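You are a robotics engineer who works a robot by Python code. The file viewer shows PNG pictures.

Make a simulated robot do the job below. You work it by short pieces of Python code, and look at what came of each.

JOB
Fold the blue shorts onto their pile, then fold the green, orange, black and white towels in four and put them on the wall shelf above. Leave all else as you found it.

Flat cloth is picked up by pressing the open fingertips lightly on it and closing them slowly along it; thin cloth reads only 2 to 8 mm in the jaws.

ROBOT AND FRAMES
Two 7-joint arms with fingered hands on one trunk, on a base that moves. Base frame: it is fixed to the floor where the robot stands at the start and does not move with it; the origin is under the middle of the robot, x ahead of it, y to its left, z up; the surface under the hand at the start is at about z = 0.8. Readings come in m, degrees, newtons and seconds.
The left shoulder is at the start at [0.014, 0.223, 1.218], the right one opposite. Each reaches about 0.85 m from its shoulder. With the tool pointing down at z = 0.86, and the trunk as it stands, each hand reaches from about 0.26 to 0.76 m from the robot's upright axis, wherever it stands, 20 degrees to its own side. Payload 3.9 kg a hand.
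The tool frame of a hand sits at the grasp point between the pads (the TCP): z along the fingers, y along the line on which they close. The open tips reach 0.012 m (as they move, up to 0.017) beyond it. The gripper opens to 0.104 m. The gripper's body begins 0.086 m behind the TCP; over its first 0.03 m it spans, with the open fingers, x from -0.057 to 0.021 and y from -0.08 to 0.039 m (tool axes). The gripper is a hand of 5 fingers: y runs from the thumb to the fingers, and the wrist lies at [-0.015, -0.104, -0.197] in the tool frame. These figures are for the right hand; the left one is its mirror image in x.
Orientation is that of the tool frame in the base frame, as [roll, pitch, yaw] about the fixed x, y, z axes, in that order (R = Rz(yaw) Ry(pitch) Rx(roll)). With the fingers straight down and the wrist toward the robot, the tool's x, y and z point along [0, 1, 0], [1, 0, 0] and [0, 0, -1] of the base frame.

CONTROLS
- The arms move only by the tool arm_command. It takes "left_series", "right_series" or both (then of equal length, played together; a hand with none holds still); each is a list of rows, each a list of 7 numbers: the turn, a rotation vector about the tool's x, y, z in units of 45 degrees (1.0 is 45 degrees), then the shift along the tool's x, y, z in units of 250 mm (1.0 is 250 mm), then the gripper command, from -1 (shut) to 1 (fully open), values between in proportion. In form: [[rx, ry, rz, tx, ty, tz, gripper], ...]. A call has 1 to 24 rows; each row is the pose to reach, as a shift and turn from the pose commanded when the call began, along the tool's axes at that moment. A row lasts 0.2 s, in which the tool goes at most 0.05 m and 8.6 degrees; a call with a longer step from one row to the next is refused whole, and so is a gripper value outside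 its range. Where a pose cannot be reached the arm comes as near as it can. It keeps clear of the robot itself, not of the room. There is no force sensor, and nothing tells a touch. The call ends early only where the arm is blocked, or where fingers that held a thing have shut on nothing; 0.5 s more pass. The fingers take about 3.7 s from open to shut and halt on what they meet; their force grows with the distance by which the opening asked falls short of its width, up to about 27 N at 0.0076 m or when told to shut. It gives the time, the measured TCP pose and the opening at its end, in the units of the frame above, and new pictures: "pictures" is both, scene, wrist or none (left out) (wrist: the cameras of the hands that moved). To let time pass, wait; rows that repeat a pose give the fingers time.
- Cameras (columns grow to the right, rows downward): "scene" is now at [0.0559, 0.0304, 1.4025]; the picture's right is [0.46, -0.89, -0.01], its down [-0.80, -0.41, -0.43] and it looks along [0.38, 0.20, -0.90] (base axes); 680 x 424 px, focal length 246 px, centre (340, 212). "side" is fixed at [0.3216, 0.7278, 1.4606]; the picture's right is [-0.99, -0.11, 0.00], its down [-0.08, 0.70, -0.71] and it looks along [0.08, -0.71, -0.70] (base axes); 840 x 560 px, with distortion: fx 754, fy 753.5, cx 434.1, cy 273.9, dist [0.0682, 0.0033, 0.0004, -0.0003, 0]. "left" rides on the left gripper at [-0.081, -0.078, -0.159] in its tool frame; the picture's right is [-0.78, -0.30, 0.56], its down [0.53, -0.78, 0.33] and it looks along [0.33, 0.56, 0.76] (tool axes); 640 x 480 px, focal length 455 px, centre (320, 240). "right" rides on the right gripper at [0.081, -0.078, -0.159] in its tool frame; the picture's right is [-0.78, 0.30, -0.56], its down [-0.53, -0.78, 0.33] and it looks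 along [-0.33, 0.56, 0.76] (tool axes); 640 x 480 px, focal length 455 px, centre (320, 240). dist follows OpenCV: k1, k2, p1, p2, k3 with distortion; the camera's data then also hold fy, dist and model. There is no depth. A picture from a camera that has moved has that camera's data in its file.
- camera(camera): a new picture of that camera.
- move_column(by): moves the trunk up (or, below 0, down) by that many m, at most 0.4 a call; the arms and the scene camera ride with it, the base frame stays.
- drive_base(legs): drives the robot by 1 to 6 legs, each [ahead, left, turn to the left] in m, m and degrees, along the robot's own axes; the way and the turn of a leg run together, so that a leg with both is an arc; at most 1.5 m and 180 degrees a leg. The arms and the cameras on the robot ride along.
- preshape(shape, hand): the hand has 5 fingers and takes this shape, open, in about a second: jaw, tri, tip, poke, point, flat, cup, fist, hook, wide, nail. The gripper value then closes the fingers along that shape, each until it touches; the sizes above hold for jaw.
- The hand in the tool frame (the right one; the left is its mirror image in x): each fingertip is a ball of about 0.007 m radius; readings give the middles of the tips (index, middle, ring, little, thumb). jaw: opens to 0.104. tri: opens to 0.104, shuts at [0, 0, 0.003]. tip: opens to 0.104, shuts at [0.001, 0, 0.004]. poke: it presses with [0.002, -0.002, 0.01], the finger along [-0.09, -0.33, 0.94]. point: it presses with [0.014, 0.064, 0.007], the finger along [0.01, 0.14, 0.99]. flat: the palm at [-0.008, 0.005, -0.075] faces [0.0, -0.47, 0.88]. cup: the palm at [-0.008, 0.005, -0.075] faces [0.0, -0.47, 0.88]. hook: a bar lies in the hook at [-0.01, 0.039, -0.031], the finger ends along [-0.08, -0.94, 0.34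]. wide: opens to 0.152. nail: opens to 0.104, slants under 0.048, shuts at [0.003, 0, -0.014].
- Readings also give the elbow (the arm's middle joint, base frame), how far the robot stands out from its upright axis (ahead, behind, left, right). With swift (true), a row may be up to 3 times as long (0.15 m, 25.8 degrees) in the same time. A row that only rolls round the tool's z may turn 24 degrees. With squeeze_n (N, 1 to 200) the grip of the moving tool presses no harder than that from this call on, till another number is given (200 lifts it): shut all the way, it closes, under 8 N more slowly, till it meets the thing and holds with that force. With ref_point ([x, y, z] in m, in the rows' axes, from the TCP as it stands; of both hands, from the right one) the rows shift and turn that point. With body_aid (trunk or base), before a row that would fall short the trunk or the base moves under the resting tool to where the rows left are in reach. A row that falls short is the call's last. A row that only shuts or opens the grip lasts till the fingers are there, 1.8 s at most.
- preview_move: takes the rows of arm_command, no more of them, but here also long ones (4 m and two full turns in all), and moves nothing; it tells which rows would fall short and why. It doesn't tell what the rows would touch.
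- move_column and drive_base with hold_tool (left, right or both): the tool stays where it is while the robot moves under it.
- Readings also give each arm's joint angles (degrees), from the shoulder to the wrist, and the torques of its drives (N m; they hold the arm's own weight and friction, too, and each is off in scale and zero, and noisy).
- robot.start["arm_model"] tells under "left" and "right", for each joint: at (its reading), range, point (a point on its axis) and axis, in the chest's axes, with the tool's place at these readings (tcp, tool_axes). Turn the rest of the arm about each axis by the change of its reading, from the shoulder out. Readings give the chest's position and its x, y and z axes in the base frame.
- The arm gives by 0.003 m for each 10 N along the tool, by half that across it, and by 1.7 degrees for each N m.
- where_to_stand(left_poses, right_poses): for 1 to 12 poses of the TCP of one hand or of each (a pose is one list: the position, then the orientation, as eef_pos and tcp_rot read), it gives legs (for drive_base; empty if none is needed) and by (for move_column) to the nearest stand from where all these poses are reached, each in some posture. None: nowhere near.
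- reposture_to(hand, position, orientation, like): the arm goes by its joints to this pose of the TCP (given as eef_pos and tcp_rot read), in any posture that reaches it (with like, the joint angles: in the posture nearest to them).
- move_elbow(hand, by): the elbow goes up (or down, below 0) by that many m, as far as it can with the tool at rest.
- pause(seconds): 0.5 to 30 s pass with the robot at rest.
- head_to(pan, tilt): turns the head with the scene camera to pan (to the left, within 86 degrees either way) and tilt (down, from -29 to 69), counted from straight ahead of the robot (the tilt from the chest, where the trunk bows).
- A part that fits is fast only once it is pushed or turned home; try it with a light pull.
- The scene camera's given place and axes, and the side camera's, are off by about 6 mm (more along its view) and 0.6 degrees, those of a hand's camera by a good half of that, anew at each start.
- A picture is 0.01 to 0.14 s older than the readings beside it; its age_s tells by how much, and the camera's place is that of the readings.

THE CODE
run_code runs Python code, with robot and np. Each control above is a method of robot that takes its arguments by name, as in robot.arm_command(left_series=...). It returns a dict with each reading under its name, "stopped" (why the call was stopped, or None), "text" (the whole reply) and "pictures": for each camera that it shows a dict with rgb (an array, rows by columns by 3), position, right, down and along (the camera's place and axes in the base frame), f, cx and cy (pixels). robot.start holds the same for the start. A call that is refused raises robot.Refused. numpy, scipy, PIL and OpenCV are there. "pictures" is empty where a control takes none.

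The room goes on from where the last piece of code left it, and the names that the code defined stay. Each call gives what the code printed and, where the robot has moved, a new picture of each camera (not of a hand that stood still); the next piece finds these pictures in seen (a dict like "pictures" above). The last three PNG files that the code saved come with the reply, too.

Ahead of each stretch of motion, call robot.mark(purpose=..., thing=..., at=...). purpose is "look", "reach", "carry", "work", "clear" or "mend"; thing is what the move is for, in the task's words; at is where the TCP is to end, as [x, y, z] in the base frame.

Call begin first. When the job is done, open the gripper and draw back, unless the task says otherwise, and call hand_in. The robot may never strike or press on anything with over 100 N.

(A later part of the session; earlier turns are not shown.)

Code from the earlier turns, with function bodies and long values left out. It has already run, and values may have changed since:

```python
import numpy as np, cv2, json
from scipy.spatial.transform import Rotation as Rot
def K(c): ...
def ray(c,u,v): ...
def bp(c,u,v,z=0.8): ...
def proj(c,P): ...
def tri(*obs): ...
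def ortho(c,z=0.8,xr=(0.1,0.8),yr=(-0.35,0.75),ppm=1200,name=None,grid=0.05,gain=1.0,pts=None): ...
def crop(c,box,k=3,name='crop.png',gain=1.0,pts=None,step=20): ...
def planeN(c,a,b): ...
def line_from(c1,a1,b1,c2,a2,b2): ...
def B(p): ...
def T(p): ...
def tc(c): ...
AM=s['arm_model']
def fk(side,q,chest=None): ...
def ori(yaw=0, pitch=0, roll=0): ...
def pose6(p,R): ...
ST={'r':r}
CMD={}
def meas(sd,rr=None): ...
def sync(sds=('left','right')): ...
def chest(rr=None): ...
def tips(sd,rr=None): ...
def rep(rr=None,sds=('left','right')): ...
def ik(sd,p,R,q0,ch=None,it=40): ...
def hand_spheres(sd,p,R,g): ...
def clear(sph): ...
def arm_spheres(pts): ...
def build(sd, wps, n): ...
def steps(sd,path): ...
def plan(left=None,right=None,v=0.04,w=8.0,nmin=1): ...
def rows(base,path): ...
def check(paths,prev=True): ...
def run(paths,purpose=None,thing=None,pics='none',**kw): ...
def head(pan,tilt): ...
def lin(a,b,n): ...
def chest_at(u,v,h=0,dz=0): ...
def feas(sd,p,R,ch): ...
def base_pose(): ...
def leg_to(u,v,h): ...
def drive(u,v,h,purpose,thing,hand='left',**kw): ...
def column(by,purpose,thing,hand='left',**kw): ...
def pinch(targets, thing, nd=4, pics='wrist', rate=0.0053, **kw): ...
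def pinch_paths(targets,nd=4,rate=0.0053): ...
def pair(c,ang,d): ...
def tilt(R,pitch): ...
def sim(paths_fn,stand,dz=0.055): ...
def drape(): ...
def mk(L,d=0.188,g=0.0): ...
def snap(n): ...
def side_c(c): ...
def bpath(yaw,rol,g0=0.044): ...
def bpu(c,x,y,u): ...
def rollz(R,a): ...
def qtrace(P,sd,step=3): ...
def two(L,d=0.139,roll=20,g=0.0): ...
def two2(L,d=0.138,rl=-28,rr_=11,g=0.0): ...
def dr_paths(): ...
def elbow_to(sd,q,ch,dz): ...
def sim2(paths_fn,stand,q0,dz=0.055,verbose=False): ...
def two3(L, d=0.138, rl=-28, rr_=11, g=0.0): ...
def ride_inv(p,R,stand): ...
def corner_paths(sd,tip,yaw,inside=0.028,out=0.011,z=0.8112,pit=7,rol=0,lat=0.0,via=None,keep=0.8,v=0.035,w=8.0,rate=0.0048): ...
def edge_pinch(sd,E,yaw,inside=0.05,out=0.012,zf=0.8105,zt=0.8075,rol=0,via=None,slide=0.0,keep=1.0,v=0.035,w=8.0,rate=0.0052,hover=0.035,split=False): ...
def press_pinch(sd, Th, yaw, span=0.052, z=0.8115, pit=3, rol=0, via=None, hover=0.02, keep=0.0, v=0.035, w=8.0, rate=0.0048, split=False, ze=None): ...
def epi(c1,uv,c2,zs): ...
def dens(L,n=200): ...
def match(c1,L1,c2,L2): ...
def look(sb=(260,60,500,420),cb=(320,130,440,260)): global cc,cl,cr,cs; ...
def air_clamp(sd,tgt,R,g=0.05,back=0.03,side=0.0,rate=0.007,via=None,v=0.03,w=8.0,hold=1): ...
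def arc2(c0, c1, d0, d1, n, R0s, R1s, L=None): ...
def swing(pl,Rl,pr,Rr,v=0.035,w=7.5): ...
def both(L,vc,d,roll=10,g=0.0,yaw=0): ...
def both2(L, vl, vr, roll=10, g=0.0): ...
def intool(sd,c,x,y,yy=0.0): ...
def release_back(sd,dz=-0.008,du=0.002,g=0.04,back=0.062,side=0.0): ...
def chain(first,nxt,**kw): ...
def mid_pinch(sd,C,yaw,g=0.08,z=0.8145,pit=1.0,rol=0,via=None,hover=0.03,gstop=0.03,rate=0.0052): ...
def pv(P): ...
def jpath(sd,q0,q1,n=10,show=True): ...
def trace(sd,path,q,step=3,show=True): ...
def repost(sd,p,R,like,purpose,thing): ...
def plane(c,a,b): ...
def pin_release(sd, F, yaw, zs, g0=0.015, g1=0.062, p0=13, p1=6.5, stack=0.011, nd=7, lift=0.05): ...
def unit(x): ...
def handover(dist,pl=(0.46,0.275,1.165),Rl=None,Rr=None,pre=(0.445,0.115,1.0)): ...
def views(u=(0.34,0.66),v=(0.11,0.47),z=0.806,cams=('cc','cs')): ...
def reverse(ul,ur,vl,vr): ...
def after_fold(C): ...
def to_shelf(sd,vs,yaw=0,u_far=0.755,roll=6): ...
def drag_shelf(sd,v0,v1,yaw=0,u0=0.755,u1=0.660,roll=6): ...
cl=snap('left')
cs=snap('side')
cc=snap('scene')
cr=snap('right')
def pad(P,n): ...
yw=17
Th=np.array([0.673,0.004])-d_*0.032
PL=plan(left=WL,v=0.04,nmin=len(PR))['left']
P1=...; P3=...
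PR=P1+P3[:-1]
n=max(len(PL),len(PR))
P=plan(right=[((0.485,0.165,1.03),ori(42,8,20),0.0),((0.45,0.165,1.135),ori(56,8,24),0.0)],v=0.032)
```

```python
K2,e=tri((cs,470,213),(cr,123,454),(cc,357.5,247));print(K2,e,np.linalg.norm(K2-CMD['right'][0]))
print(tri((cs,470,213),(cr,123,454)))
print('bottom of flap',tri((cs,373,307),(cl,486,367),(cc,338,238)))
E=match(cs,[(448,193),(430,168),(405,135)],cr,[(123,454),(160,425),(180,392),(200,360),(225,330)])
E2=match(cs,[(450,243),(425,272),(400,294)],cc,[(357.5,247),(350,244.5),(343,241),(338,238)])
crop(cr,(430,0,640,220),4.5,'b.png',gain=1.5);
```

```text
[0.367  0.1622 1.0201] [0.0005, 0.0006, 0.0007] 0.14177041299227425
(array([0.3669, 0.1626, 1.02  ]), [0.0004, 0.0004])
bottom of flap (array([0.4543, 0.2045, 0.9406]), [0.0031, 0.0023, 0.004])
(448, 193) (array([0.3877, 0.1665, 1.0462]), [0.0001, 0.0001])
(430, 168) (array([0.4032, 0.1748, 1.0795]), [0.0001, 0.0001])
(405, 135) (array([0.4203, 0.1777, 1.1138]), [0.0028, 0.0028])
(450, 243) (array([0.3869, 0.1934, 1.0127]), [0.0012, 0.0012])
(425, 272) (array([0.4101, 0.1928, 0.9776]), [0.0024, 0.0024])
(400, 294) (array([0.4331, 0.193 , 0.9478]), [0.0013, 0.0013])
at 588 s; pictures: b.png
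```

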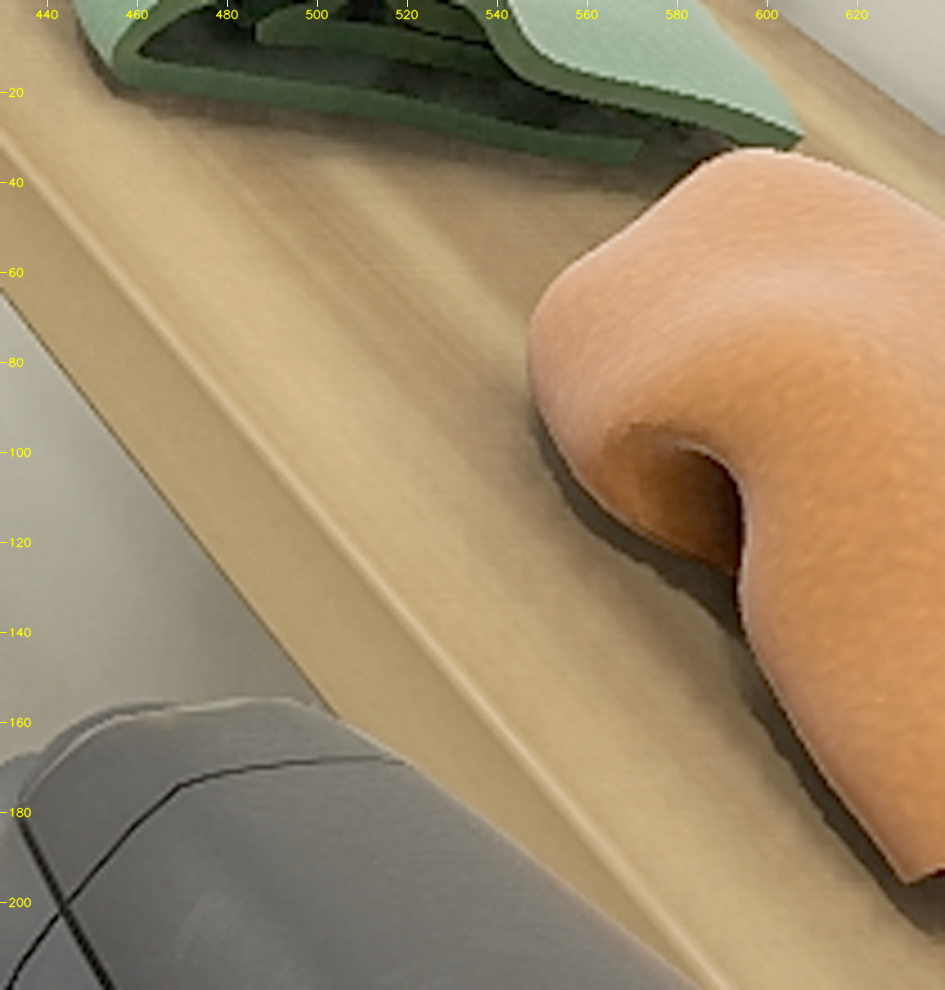

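```python
Rz=lambda a:Rot.from_euler('z',a,degrees=True).as_matrix()
pr=np.array([0.46,0.155,1.135]);dy=-80
K2n=pr+Rz(dy)@(K2-CMD['right'][0]);hd=np.radians(200+dy);print(K2n)
Rl=ori(26,0,-65)
pre=K2n-Rl[:,2]*0.065+[0,0,0.012]
P=plan(right=[(pr,ori(56+dy,8,24),0.0)],left=[(pre,Rl,0.046)],v=0.03,w=7.0)
check(P)
```

```text
[0.4428 0.2363 1.0201]
left 14 rows ikerr 0.0003 q [ -2.   3.  -5. 133.  22. -62.  60.] elbow [0.001 0.439 0.948] {}
right 14 rows ikerr 0.0000 q [  64.   25.  -58.  121.   26. -105.   96.] elbow [ 0.271 -0.144  1.15 ] {'shelf': (0.071, 'f'), 'wall': (0.072, 'elbow')}
hand-hand (np.float64(0.1293122296688763), 'cam', 'cam')
preview: every row is in reach
left fingertips at the last pose, as now bent (base frame): [[0.41, 0.347, 1.063], [0.407, 0.353, 1.048], [0.401, 0.362, 1.035], [0.393, 0.377, 1.026], [0.353, 0.314, 1.058]]
right fingertips at the last pose, as now bent (base frame): [[0.453, 0.21, 1.135], [0.447, 0.195, 1.128], [0.44, 0.181, 1.123], [0.435, 0.163, 1.129], [0.434, 0.212, 1.133]]
at 591 s; pictures: scene, side
```

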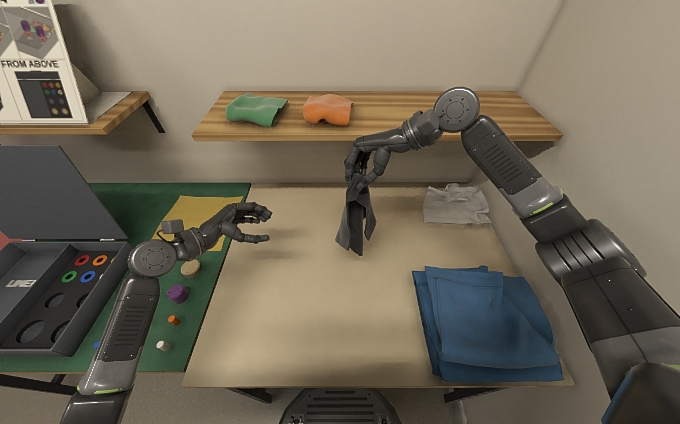

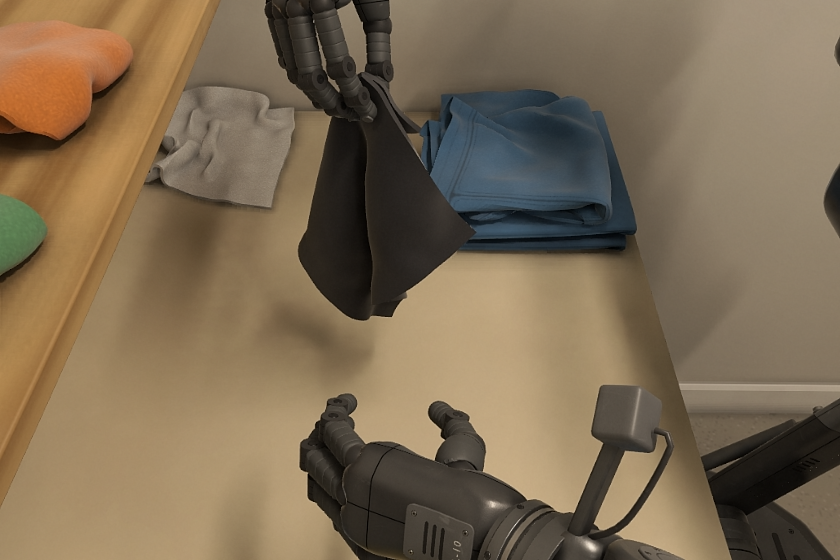

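```python
print(AM['right']['range'],AM['left']['range'])
look(sb=(200,60,520,420),cb=(270,130,420,260))
crop(cr,(60,260,360,480),3,'b.png',gain=1.5);
pr=np.array([0.475,0.15,1.135]);dy=-62
K2n=pr+Rz(dy)@(K2+[0,0.008,0]-CMD['right'][0]);print(K2n)
Rl=ori(33,0,-62)
pre=K2n-Rl[:,2]*0.06+[0,0,0.012]
P=plan(right=[(pr,ori(56+dy,8,24),0.0)],left=[(pre,Rl,0.046)],v=0.03,w=7.0)
check(P)
```

```text
[[-66.0, 170.0], [-23.0, 147.0], [-147.0, 147.0], [2.0, 144.0], [-164.0, 164.0], [-115.0, 115.0], [-172.0, 172.0]] [[-66.0, 170.0], [-23.0, 147.0], [-147.0, 147.0], [2.0, 144.0], [-164.0, 164.0], [-115.0, 115.0], [-172.0, 172.0]]
[0.4406 0.2257 1.0201]
left 11 rows ikerr 0.0000 q [ -4.  -5. -11. 136.   4. -65.  63.] elbow [-0.01   0.388  0.95 ] {}
right 11 rows ikerr 0.0000 q [ 61.  32. -52. 118.  37. -86.  78.] elbow [ 0.25  -0.182  1.149] {'shelf': (0.07, 'f'), 'wall': (0.073, 'elbow')}
hand-hand (np.float64(0.127106263689028), 'cam', 'cam')
preview: every row is in reach
left fingertips at the last pose, as now bent (base frame): [[0.405, 0.33, 1.064], [0.401, 0.337, 1.049], [0.394, 0.346, 1.036], [0.383, 0.36, 1.028], [0.353, 0.292, 1.059]]
right fingertips at the last pose, as now bent (base frame): [[0.467, 0.211, 1.134], [0.466, 0.195, 1.128], [0.463, 0.179, 1.123], [0.464, 0.16, 1.129], [0.448, 0.207, 1.132]]
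at 594 s; pictures: scene, side, a.png, c.png, b.png
```

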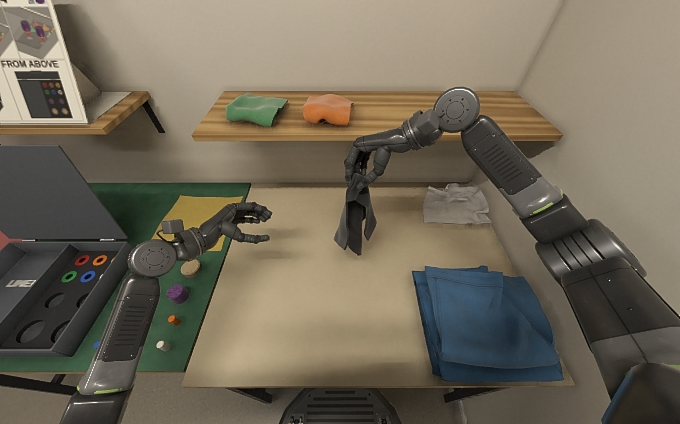

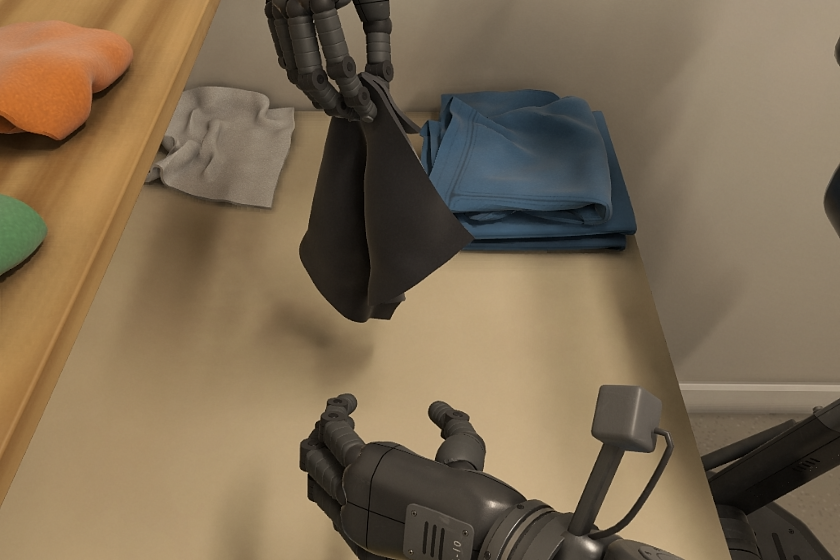

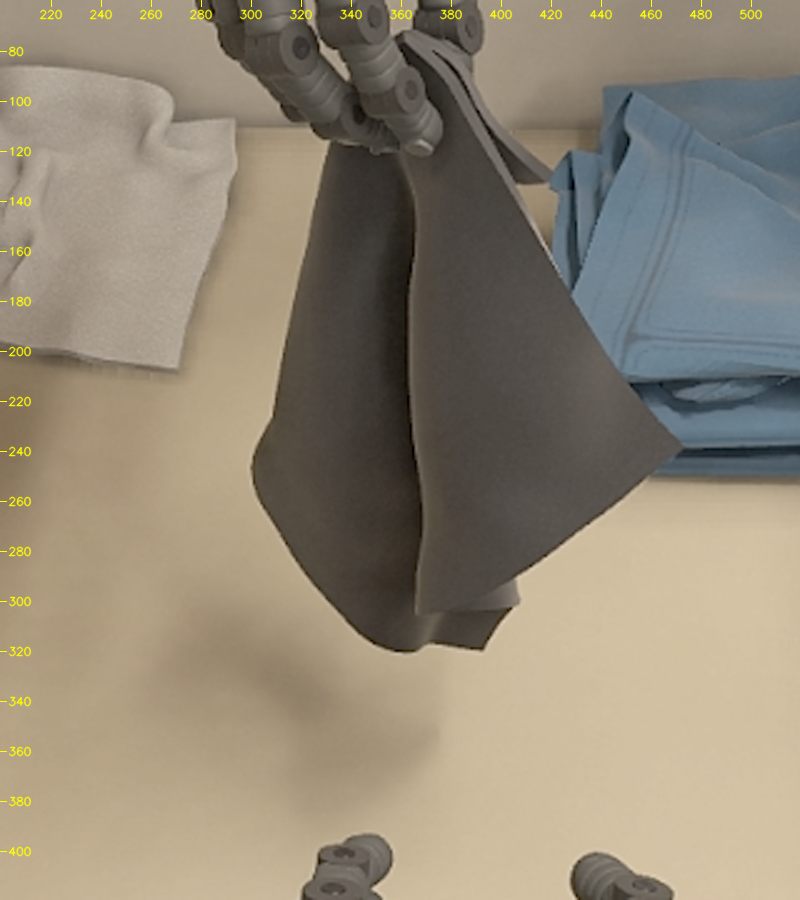

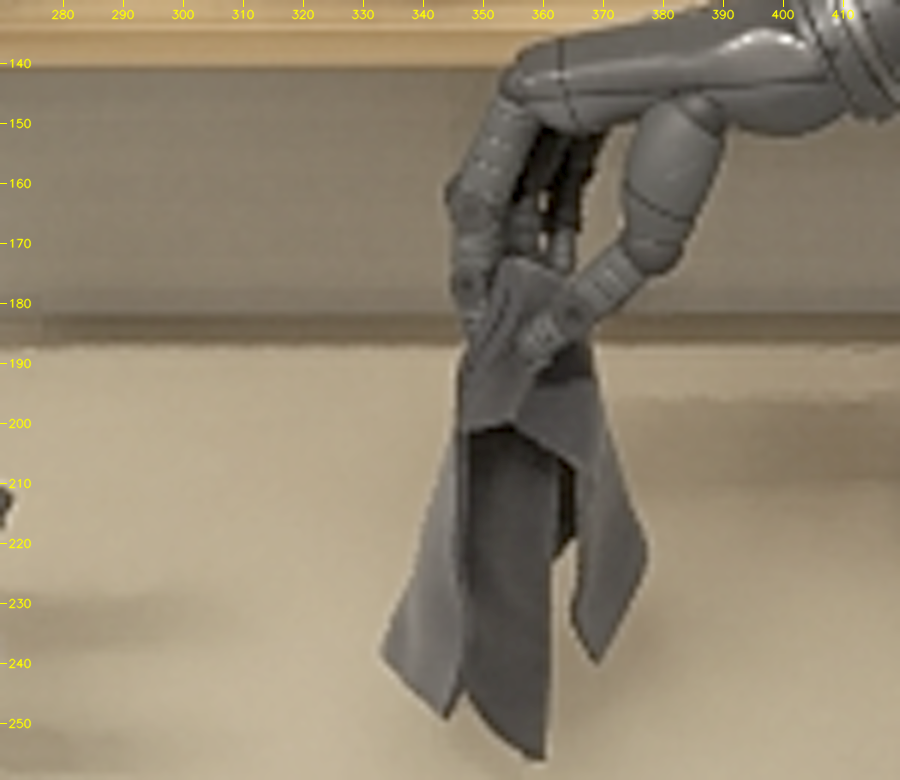

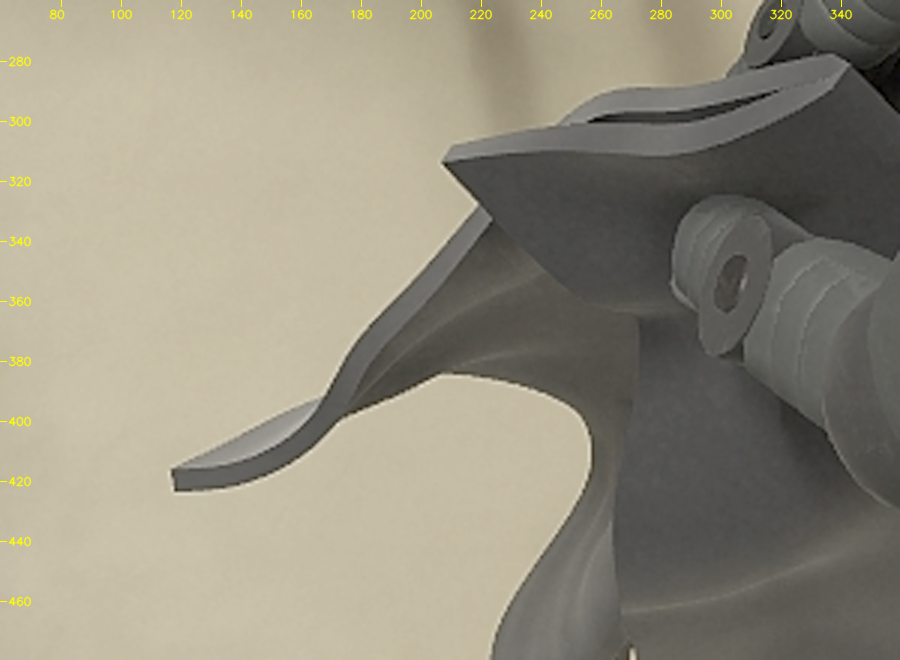

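```python
K2,e=tri((cs,472,239),(cr,118,419),(cc,344,249));print(K2,e)
pr=np.array([0.47,0.165,1.135]);dy=-62
K2n=pr+Rz(dy)@(K2-CMD['right'][0]);print(K2n)
Rl=ori(22,0,-63)
pre=K2n-Rl[:,2]*0.05+[0,0,0.012]
P=plan(right=[(pr,ori(56+dy,8,24),0.0)],left=[(pre,Rl,0.046)],v=0.03,w=7.0)
check(P,prev=False)
run(P,'reach','black towel',main='left')
rep()
```

```text
[0.3661 0.1886 1.0114] [0.0004, 0.0032, 0.0033]
[0.4514 0.2502 1.0114]
left 11 rows ikerr 0.0002 q [  2.   8.  -5. 127.  28. -61.  58.] elbow [0.023 0.465 0.952] {}
right 11 rows ikerr 0.0000 q [ 62.  29. -54. 118.  36. -88.  80.] elbow [ 0.257 -0.17   1.148] {'shelf': (0.07, 'f'), 'wall': (0.077, 'elbow')}
hand-hand (np.float64(0.14755230717930387), 'cam', 'cam')
t 597.6 stopped None base [-0.0154  0.1982] 0.2 chest [-0.0465  0.1996  1.2739]
  left p [0.4333 0.2898 1.0461] err [-0.0015 -0.0016  0.    ] rot err 0.4 gap 0.0476 elbow [0.0243 0.4895 0.955 ]
    q [2.1, 12.3, -7.9, 127.9, 27.0, -58.9, 63.2] tq [9.6, 0.8, 1.76, 7.78, 0.06, 1.58, -0.02]
  right p [0.4712 0.1637 1.1345] err [ 0.0012 -0.0013 -0.0005] rot err 0.5 gap 0.0076 elbow [ 0.257  -0.1691  1.146 ]
    q [61.7, 29.3, -52.9, 118.3, 35.8, -88.4, 79.4] tq [14.1, 0.47, 5.93, 2.57, -0.9, 0.61, -0.02]
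at 598 s; pictures: scene, right, left, side
```

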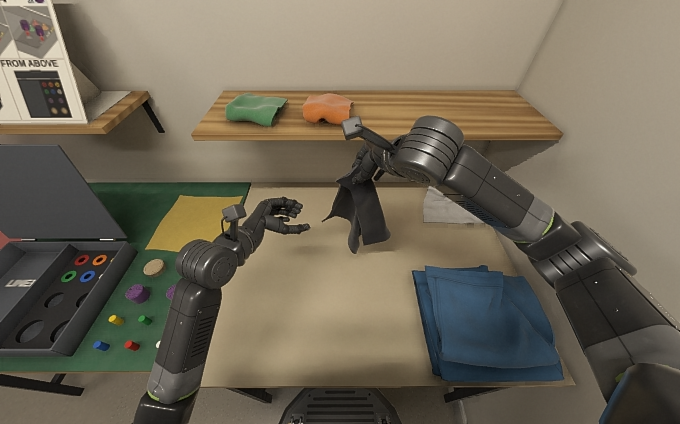

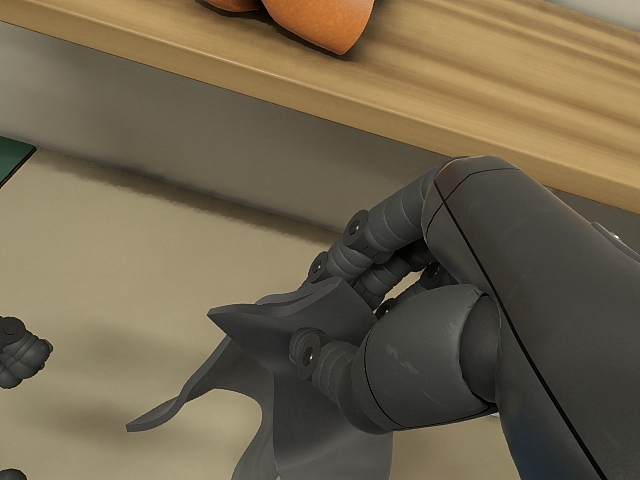

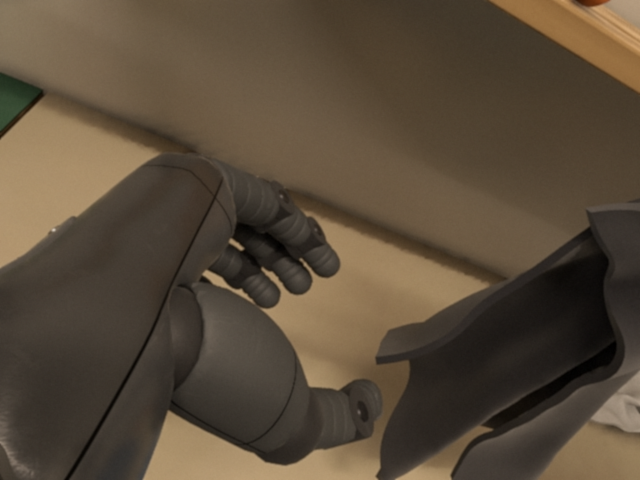

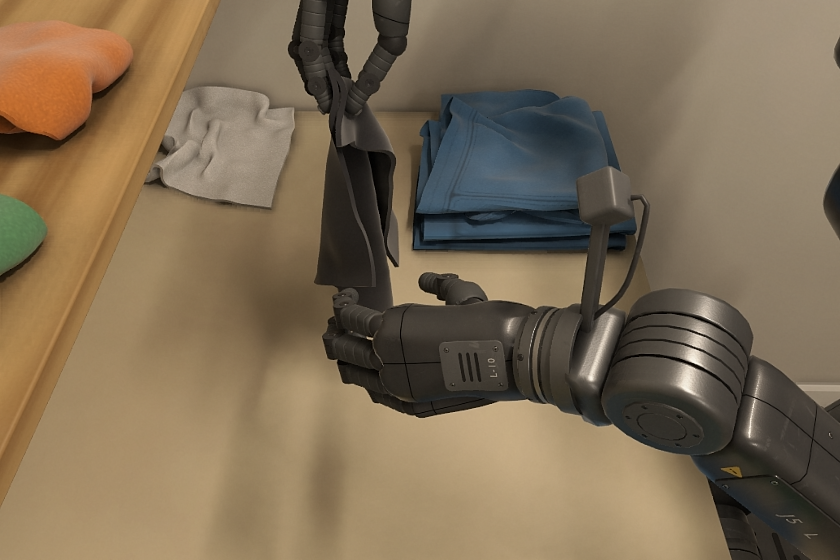

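```python
import time
time.sleep(1.5)
look(sb=(200,120,520,440),cb=(270,150,400,270))
crop(cl,(260,140,640,480),2.6,'b.png',gain=1.7);
```

```text
at 599 s; pictures: a.png, c.png, b.png
```

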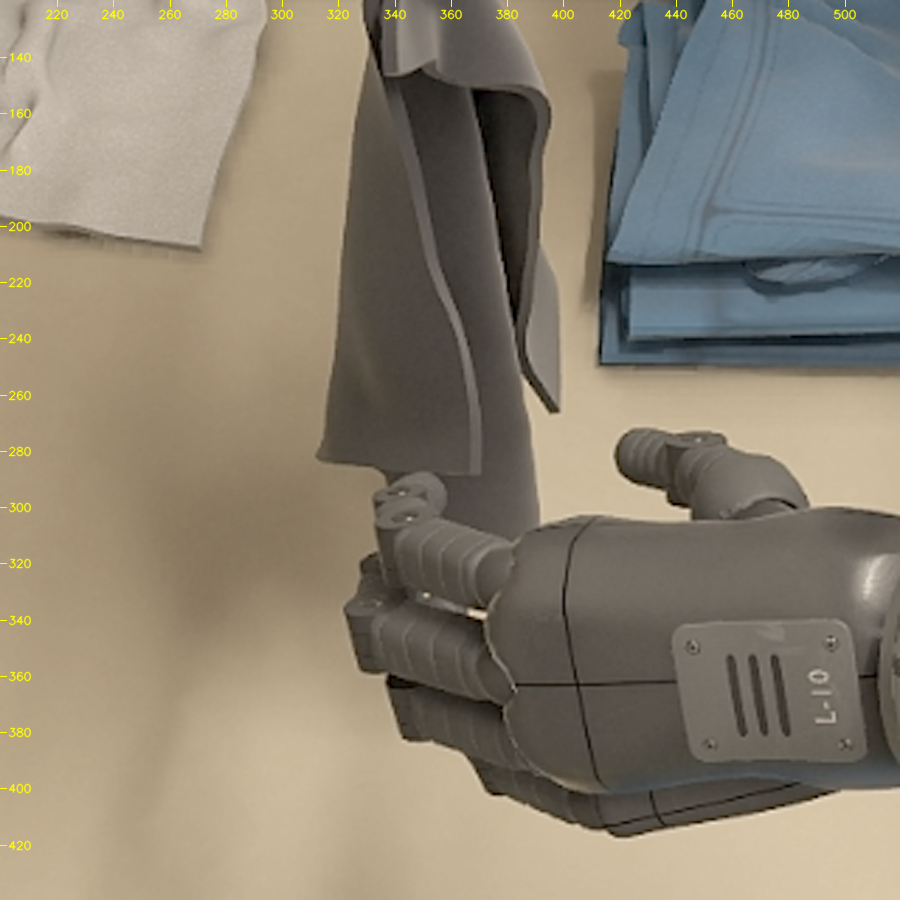

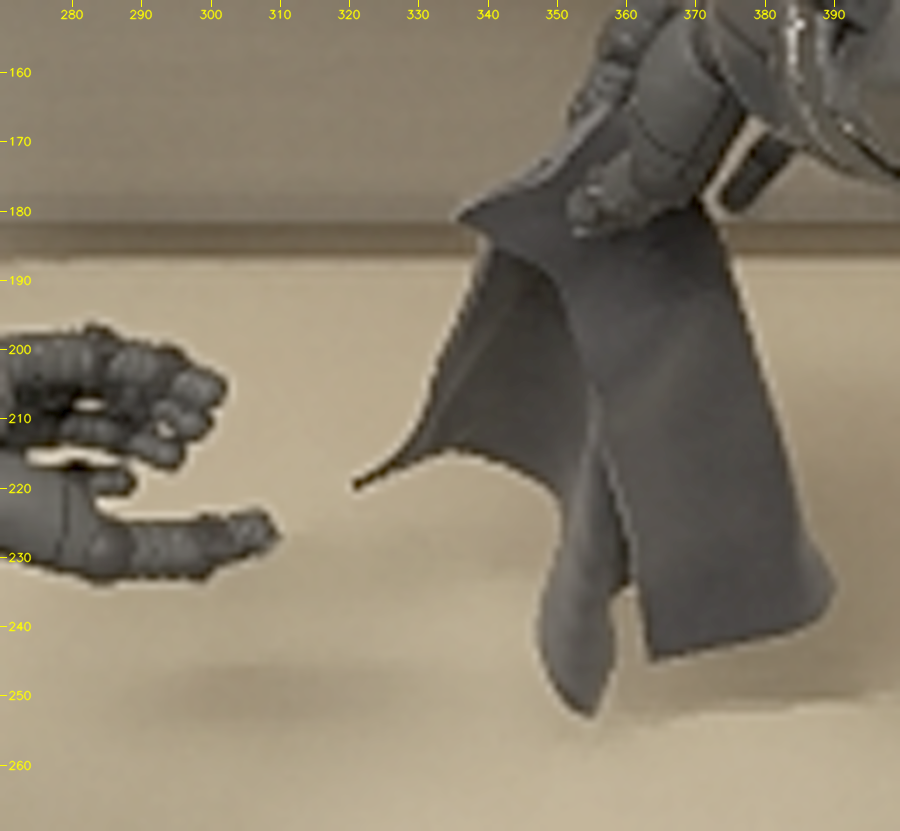

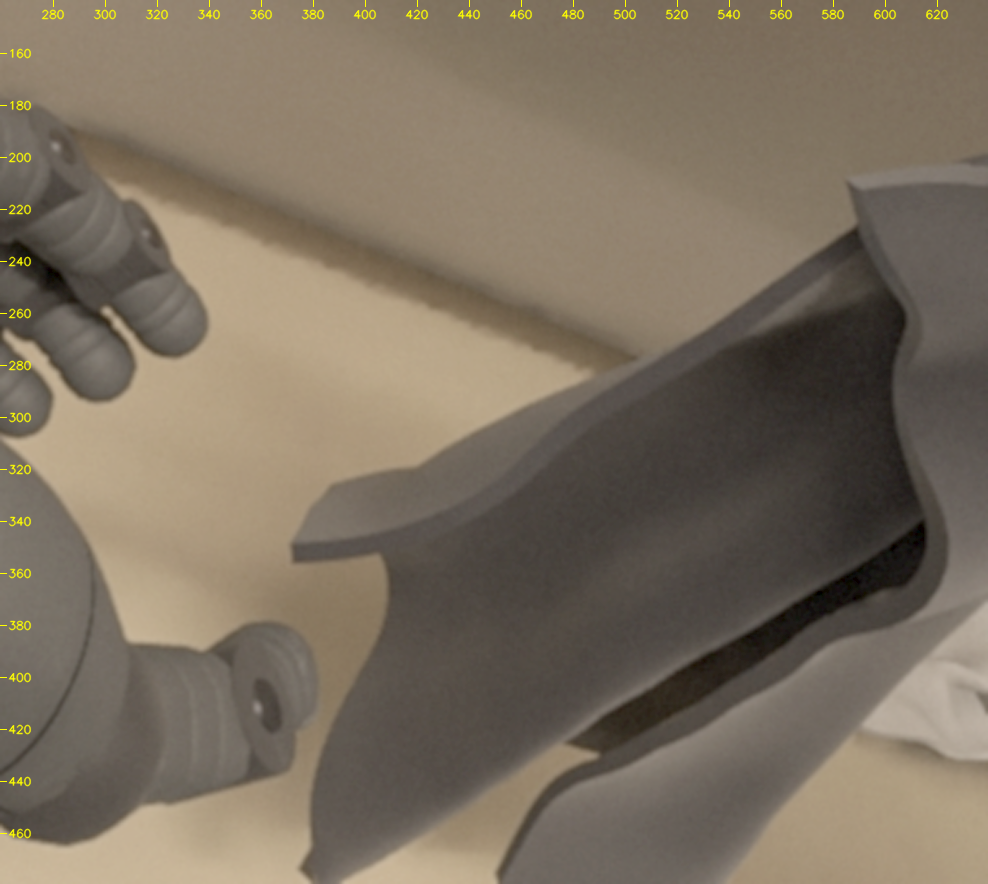

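```python
K2,e=tri((cs,368.5,288),(cl,372.5,352),(cc,320.5,219.7));print(K2,e)
E=match(cl,[(410,346),(440,332),(470,309),(510,282)],cs,[(368.5,288),(368,262),(364,240),(353,212),(345,175),(338,150)])
E2=match(cs,[(350,286),(335,284.5),(313,282)],cl,[(372.5,349),(380,337),(388,326)])
E3=match(cs,[(350,286),(335,284.5),(313,282)],cc,[(320.5,219.7),(326,217.5),(331,215),(335,214.5)])
p,R=meas('left');print('in tool',R.T@(K2-p),[ (R.T@(x-p)).round(3) for x in list(E)+list(E2)])
```

```text
[0.4537 0.2475 1.0113] [0.0014, 0.002, 0.0015]
(410, 346) (array([0.4557, 0.2293, 1.0227]), [0.0002, 0.0002])
(440, 332) (array([0.4582, 0.2208, 1.0384]), [0.0002, 0.0002])
(470, 309) (array([0.4637, 0.2146, 1.0556]), [0.0001, 0.0001])
(510, 282) (array([0.4688, 0.2062, 1.0774]), [0.0003, 0.0003])
(350, 286) (array([0.4724, 0.233 , 0.9985]), [0.0, 0.0])
(335, 284.5) (array([0.4868, 0.2227, 0.9899]), [0.0, 0.0])
(313, 282) (array([0.5092, 0.2046, 0.9721]), [0.0022, 0.0022])
(350, 286) (array([0.4722, 0.2337, 0.9992]), [0.0, 0.0])
(335, 284.5) (array([0.4867, 0.2234, 0.9907]), [0.0, 0.0])
(313, 282) (array([0.5053, 0.212 , 0.9777]), [0.0046, 0.0046])
in tool [0.0098 0.0028 0.0576] [array([-0.008, -0.002,  0.068]), array([-0.026, -0.003,  0.069]), array([-0.045, -0.   ,  0.068]), array([-0.069,  0.002,  0.067]), array([0.012, 0.015, 0.082]), array([0.013, 0.024, 0.099]), array([0.018, 0.038, 0.129])]
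at 599 s; pictures: none, as the robot has not moved
```

```python
tgt=np.array([0.467,0.2215,1.021]);Rl=ori(27,10,-65)
P={'left':air_clamp('left',tgt,Rl,g=0.046,back=0.035,side=0.002)}
check(P,prev=False)
run(P,'reach','black towel',squeeze_n=12)
rep(sds=('left',))
look(sb=(200,120,520,440),cb=(270,150,400,270))
crop(cl,(260,140,640,480),2.6,'b.png',gain=1.7);
```

```text
left 11 rows ikerr 0.0002 q [  1.  -1. -16. 117.   6. -41.  60.] elbow [0.015 0.411 0.947] {}
t 603.1 stopped None base [-0.0154  0.1982] 0.2 chest [-0.0464  0.1994  1.2753]
  left p [0.4665 0.2201 1.0206] err [-0.0005 -0.0014 -0.0004] rot err 0.4 gap 0.0094 elbow [0.0412 0.4795 0.956 ]
    q [5.5, 11.6, -26.6, 117.3, -2.7, -41.2, 82.0] tq [11.34, -1.42, 1.75, 8.55, -0.32, 1.52, -0.03]
at 603 s; pictures: scene, left, side, a.png, c.png, b.png
```

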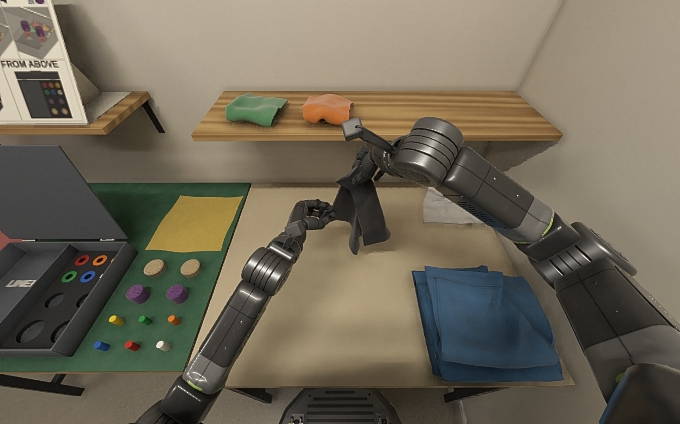

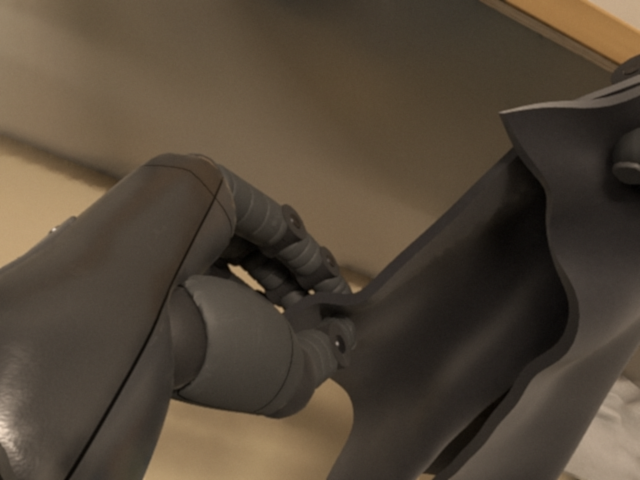

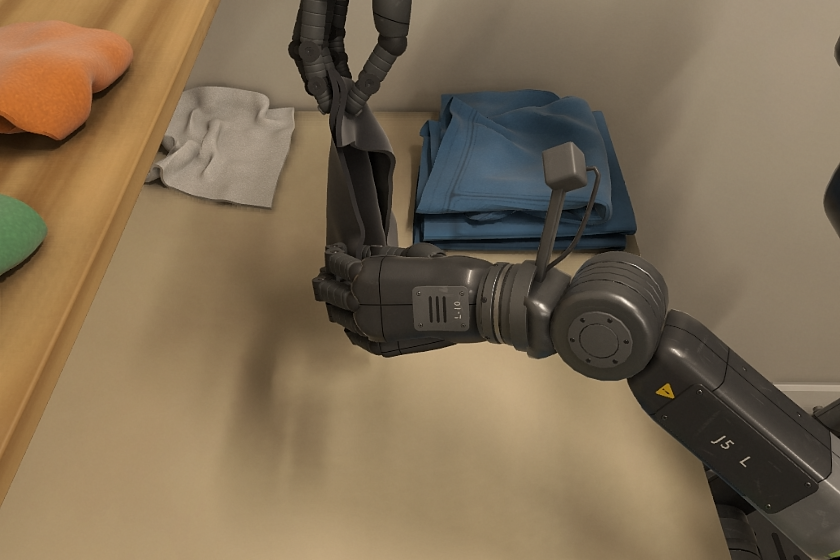

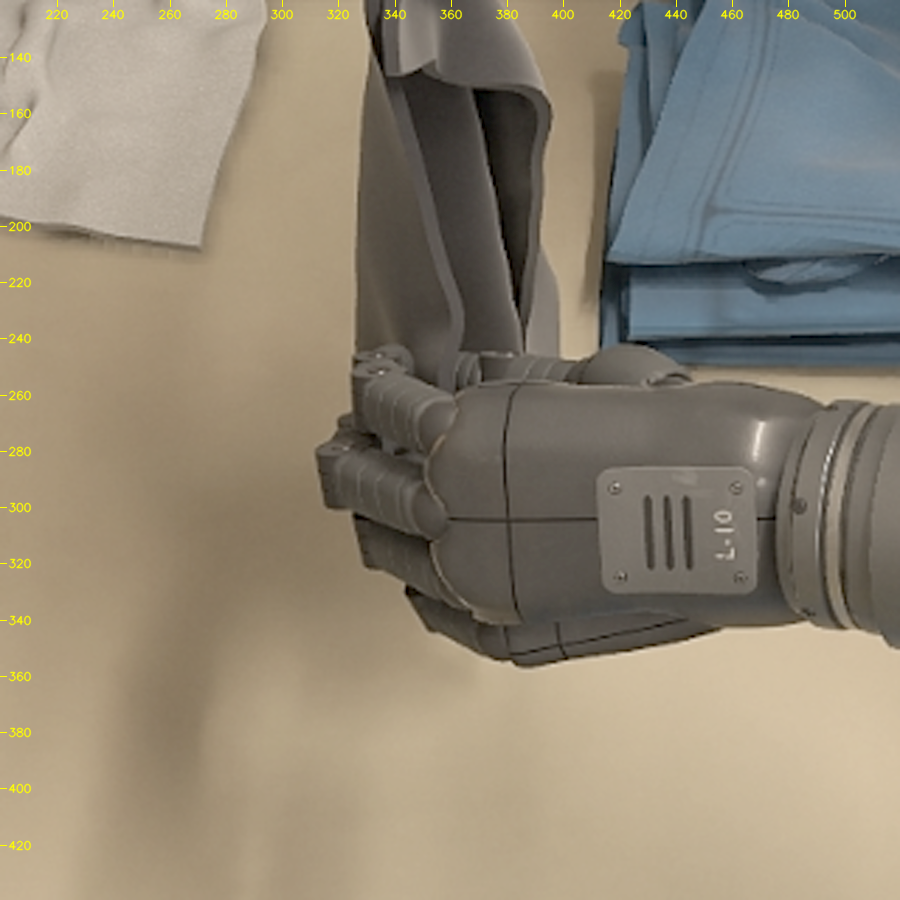

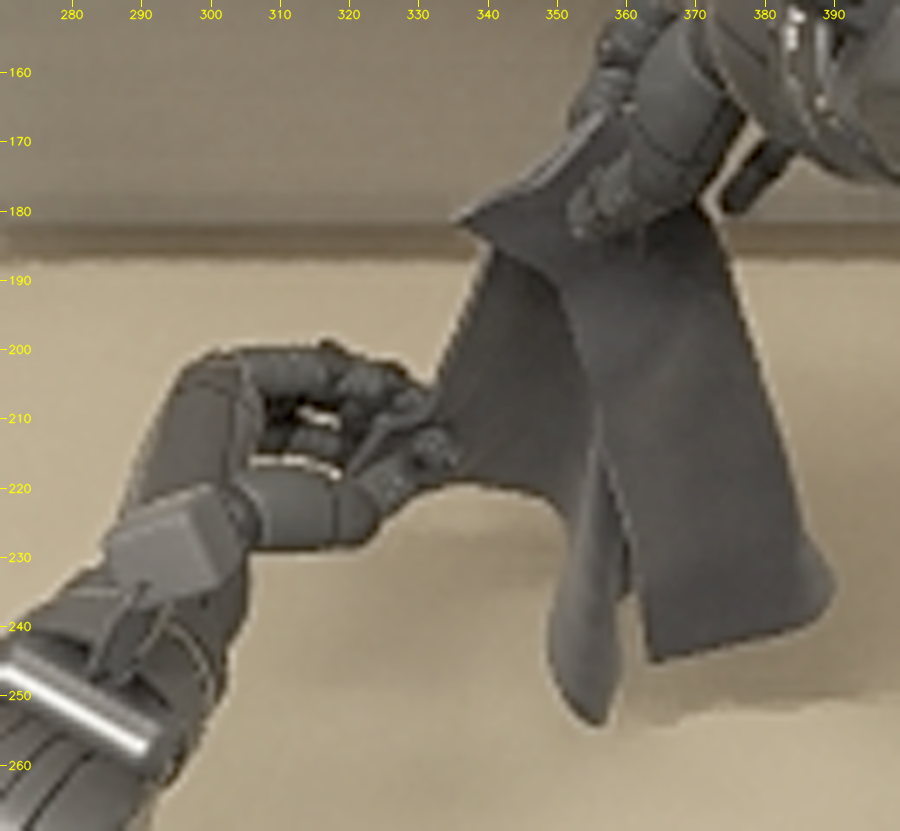

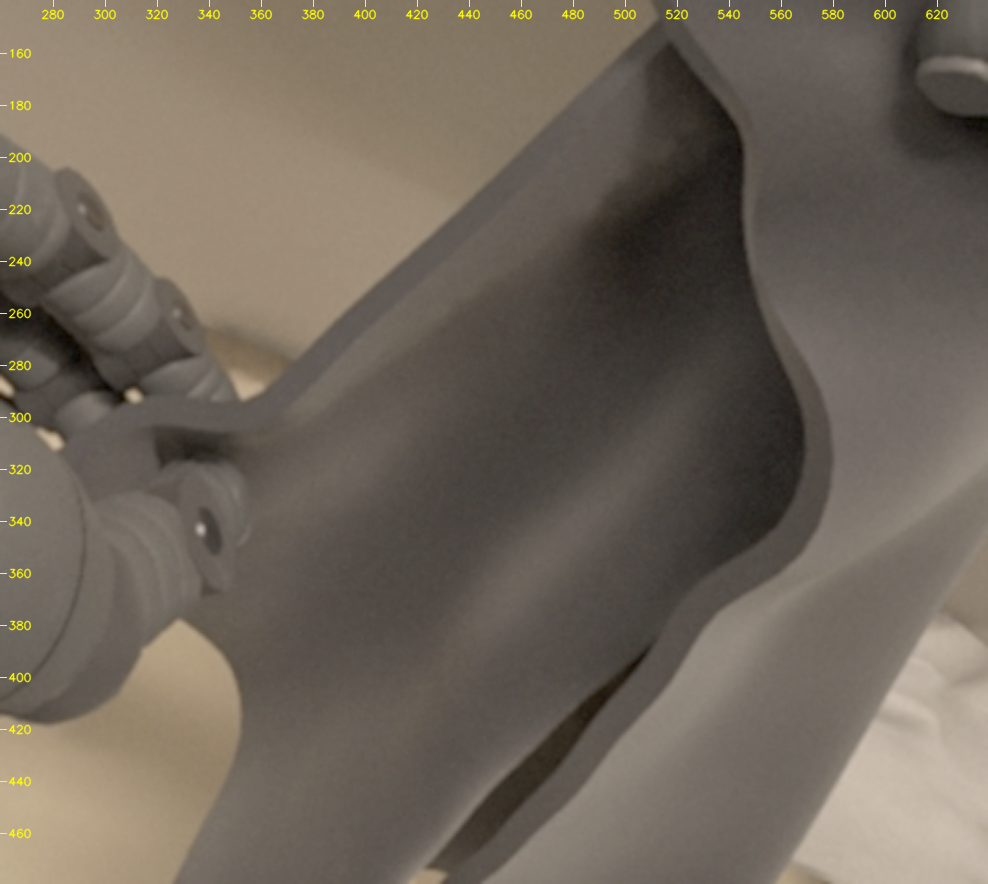

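```python
dist=np.linalg.norm(CMD['right'][0]-CMD['left'][0]);print(dist)
P,P2=handover(dist-0.002,Rl=ori(-92,12,55),Rr=ori(10,8,55))
check(P)
sv=dict(CMD)
for sd in P: CMD[sd]=P[sd][-1]
PP2={'right':P2['right'],'left':[CMD['left']]*len(P2['right'])}
d=min((np.linalg.norm(a[0]-b[0])-a[1]-b[1],a[2],b[2]) for l,r_ in zip(PP2['left'],PP2['right']) for a in hand_spheres('left',*l) for b in hand_spheres('right',*r_));print(d)
CMD.update(sv)
q=ST['r']['left_joint angles']
for (p,R,g),(p2,R2,g2) in list(zip(P['left'],P['right']))[::2]:
    q,e=ik('left',p,R,q);print(q.round(0),round(e,4),p.round(3),p2.round(3),round(min(np.linalg.norm(a[0]-b[0])-a[1]-b[1] for a in hand_spheres('left',p,R,g) for b in hand_spheres('right',p2,R2,g2)),3))
```

```text
0.12726841713481007
left 22 rows ikerr 0.0003 q [ 85.  57. -86. 127.  42. -29.  -9.] elbow [0.188 0.685 1.26 ] {}
right 22 rows ikerr 0.0003 q [ 39.  36. -48. 109.  58. -38.  57.] elbow [ 0.175 -0.207  1.073] {'wall': (0.055, 'elbow')}
hand-hand (np.float64(0.11065837924365558), 'f', 'f')
preview: every row is in reach
left fingertips at the last pose, as now bent (base frame): [[0.424, 0.313, 1.161], [0.433, 0.317, 1.175], [0.439, 0.323, 1.188], [0.439, 0.326, 1.208], [0.423, 0.329, 1.163]]
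right fingertips at the last pose, as now bent (base frame): [[0.437, 0.263, 1.067], [0.441, 0.254, 1.053], [0.441, 0.242, 1.041], [0.449, 0.224, 1.036], [0.421, 0.253, 1.062]]
(np.float64(0.11234329881380735), 'f', 'f')
[  6.  14. -27. 117.  -2. -40.  81.] 0.0002 [0.467 0.226 1.024] [0.47  0.163 1.134] 0.122
[  9.  20. -29. 119.   0. -38.  77.] 0.0 [0.466 0.237 1.031] [0.468 0.159 1.132] 0.131
[ 13.  27. -32. 120.   2. -37.  72.] 0.0 [0.466 0.249 1.042] [0.467 0.154 1.127] 0.141
[ 18.  35. -36. 121.   5. -34.  66.] 0.0 [0.466 0.261 1.056] [0.465 0.151 1.12 ] 0.139
[ 25.  43. -41. 123.   9. -32.  58.] 0.0 [0.465 0.271 1.073] [0.463 0.151 1.111] 0.135
[ 34.  49. -48. 124.  13. -30.  50.] 0.0001 [0.464 0.279 1.091] [0.461 0.153 1.101] 0.131
[ 45.  54. -56. 125.  18. -28.  39.] 0.0001 [0.464 0.283 1.109] [0.459 0.159 1.091] 0.128
[ 56.  57. -65. 125.  24. -27.  27.] 0.0002 [0.463 0.284 1.126] [0.458 0.167 1.081] 0.123
[ 67.  58. -73. 126.  31. -27.  15.] 0.0002 [0.462 0.283 1.141] [0.456 0.177 1.074] 0.119
[ 76.  58. -80. 126.  36. -27.   4.] 0.0001 [0.461 0.28  1.153] [0.455 0.188 1.068] 0.116
[ 83.  57. -85. 127.  41. -28.  -5.] 0.0 [0.46  0.277 1.162] [0.454 0.198 1.064] 0.112
at 604 s; pictures: scene, side
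```

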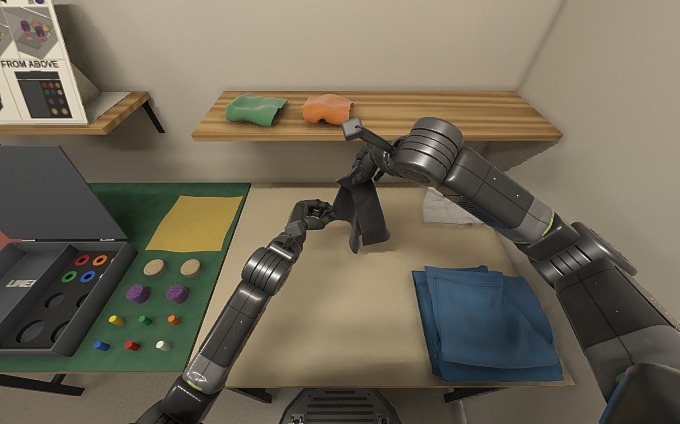

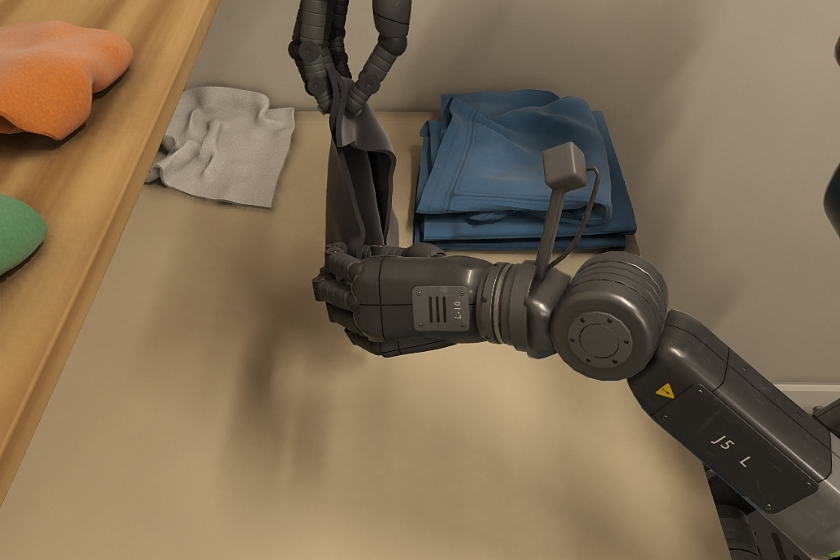

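```python
P,P2=handover(0.113,Rl=ori(-92,12,55),Rr=ori(10,8,55),pre=(0.44,0.115,1.0))
check(P,prev=False)
run(P,'work','black towel',main='left')
rep()
print(ST['r']['left_finger_gap'])
if ST['r']['left_finger_gap']>0.003 and not ST['r']['stopped']:
    run(P2,'clear','black towel')
    rep()
time.sleep(1.5)
look(sb=(200,60,520,420),cb=(270,150,400,290))
crop(cr,(0,0,640,480),1.7,'b.png',gain=1.7);
```

```text
left 22 rows ikerr 0.0003 q [ 84.  57. -86. 127.  42. -29. -10.] elbow [0.188 0.685 1.258] {}
right 22 rows ikerr 0.0003 q [ 40.  35. -47. 110.  57. -40.  59.] elbow [ 0.181 -0.201  1.074] {'wall': (0.06, 'elbow')}
hand-hand (np.float64(0.09999115529229677), 'f', 'f')
t 608.7 stopped None base [-0.0154  0.1982] 0.2 chest [-0.046  0.2    1.275]
  left p [0.4586 0.2736 1.1646] err [-0.0014 -0.0014 -0.0004] rot err 0.3 gap 0.0099 elbow [0.1892 0.6846 1.255 ]
    q [83.5, 56.4, -84.4, 127.3, 42.0, -30.6, -9.5] tq [16.73, 0.35, 8.47, 0.56, -0.63, 1.28, 0.1]
  right p [0.4551 0.2086 1.0727] err [ 0.0008 -0.0007 -0.0005] rot err 0.3 gap 0.0077 elbow [ 0.1805 -0.2034  1.076 ]
    q [40.4, 35.9, -47.7, 109.9, 57.0, -39.5, 59.1] tq [11.19, 1.86, 6.0, 4.43, -0.22, 0.82, -0.08]
0.0099
t 611.5 stopped None base [-0.0154  0.1982] 0.2 chest [-0.046   0.1997  1.275 ]
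  left p [0.4591 0.2736 1.1642] err [-0.0009 -0.0014 -0.0008] rot err 0.1 gap 0.0099 elbow [0.1892 0.6846 1.255 ]
    q [83.5, 56.5, -84.4, 127.2, 42.1, -30.4, -9.6] tq [16.86, 0.16, 7.82, 0.79, -0.62, 1.2, 0.07]
  right p [0.4408 0.1138 0.9987] err [ 0.0008 -0.0012 -0.0013] rot err 0.4 gap 0.0405 elbow [ 0.1329 -0.2311  1.064 ]
    q [30.0, 41.6, -39.5, 90.4, 113.9, -45.4, 6.1] tq [11.89, 4.46, 5.85, 5.03, 0.59, 0.47, 0.0]
at 613 s; pictures: scene, right, left, side, a.png, c.png, b.png
```

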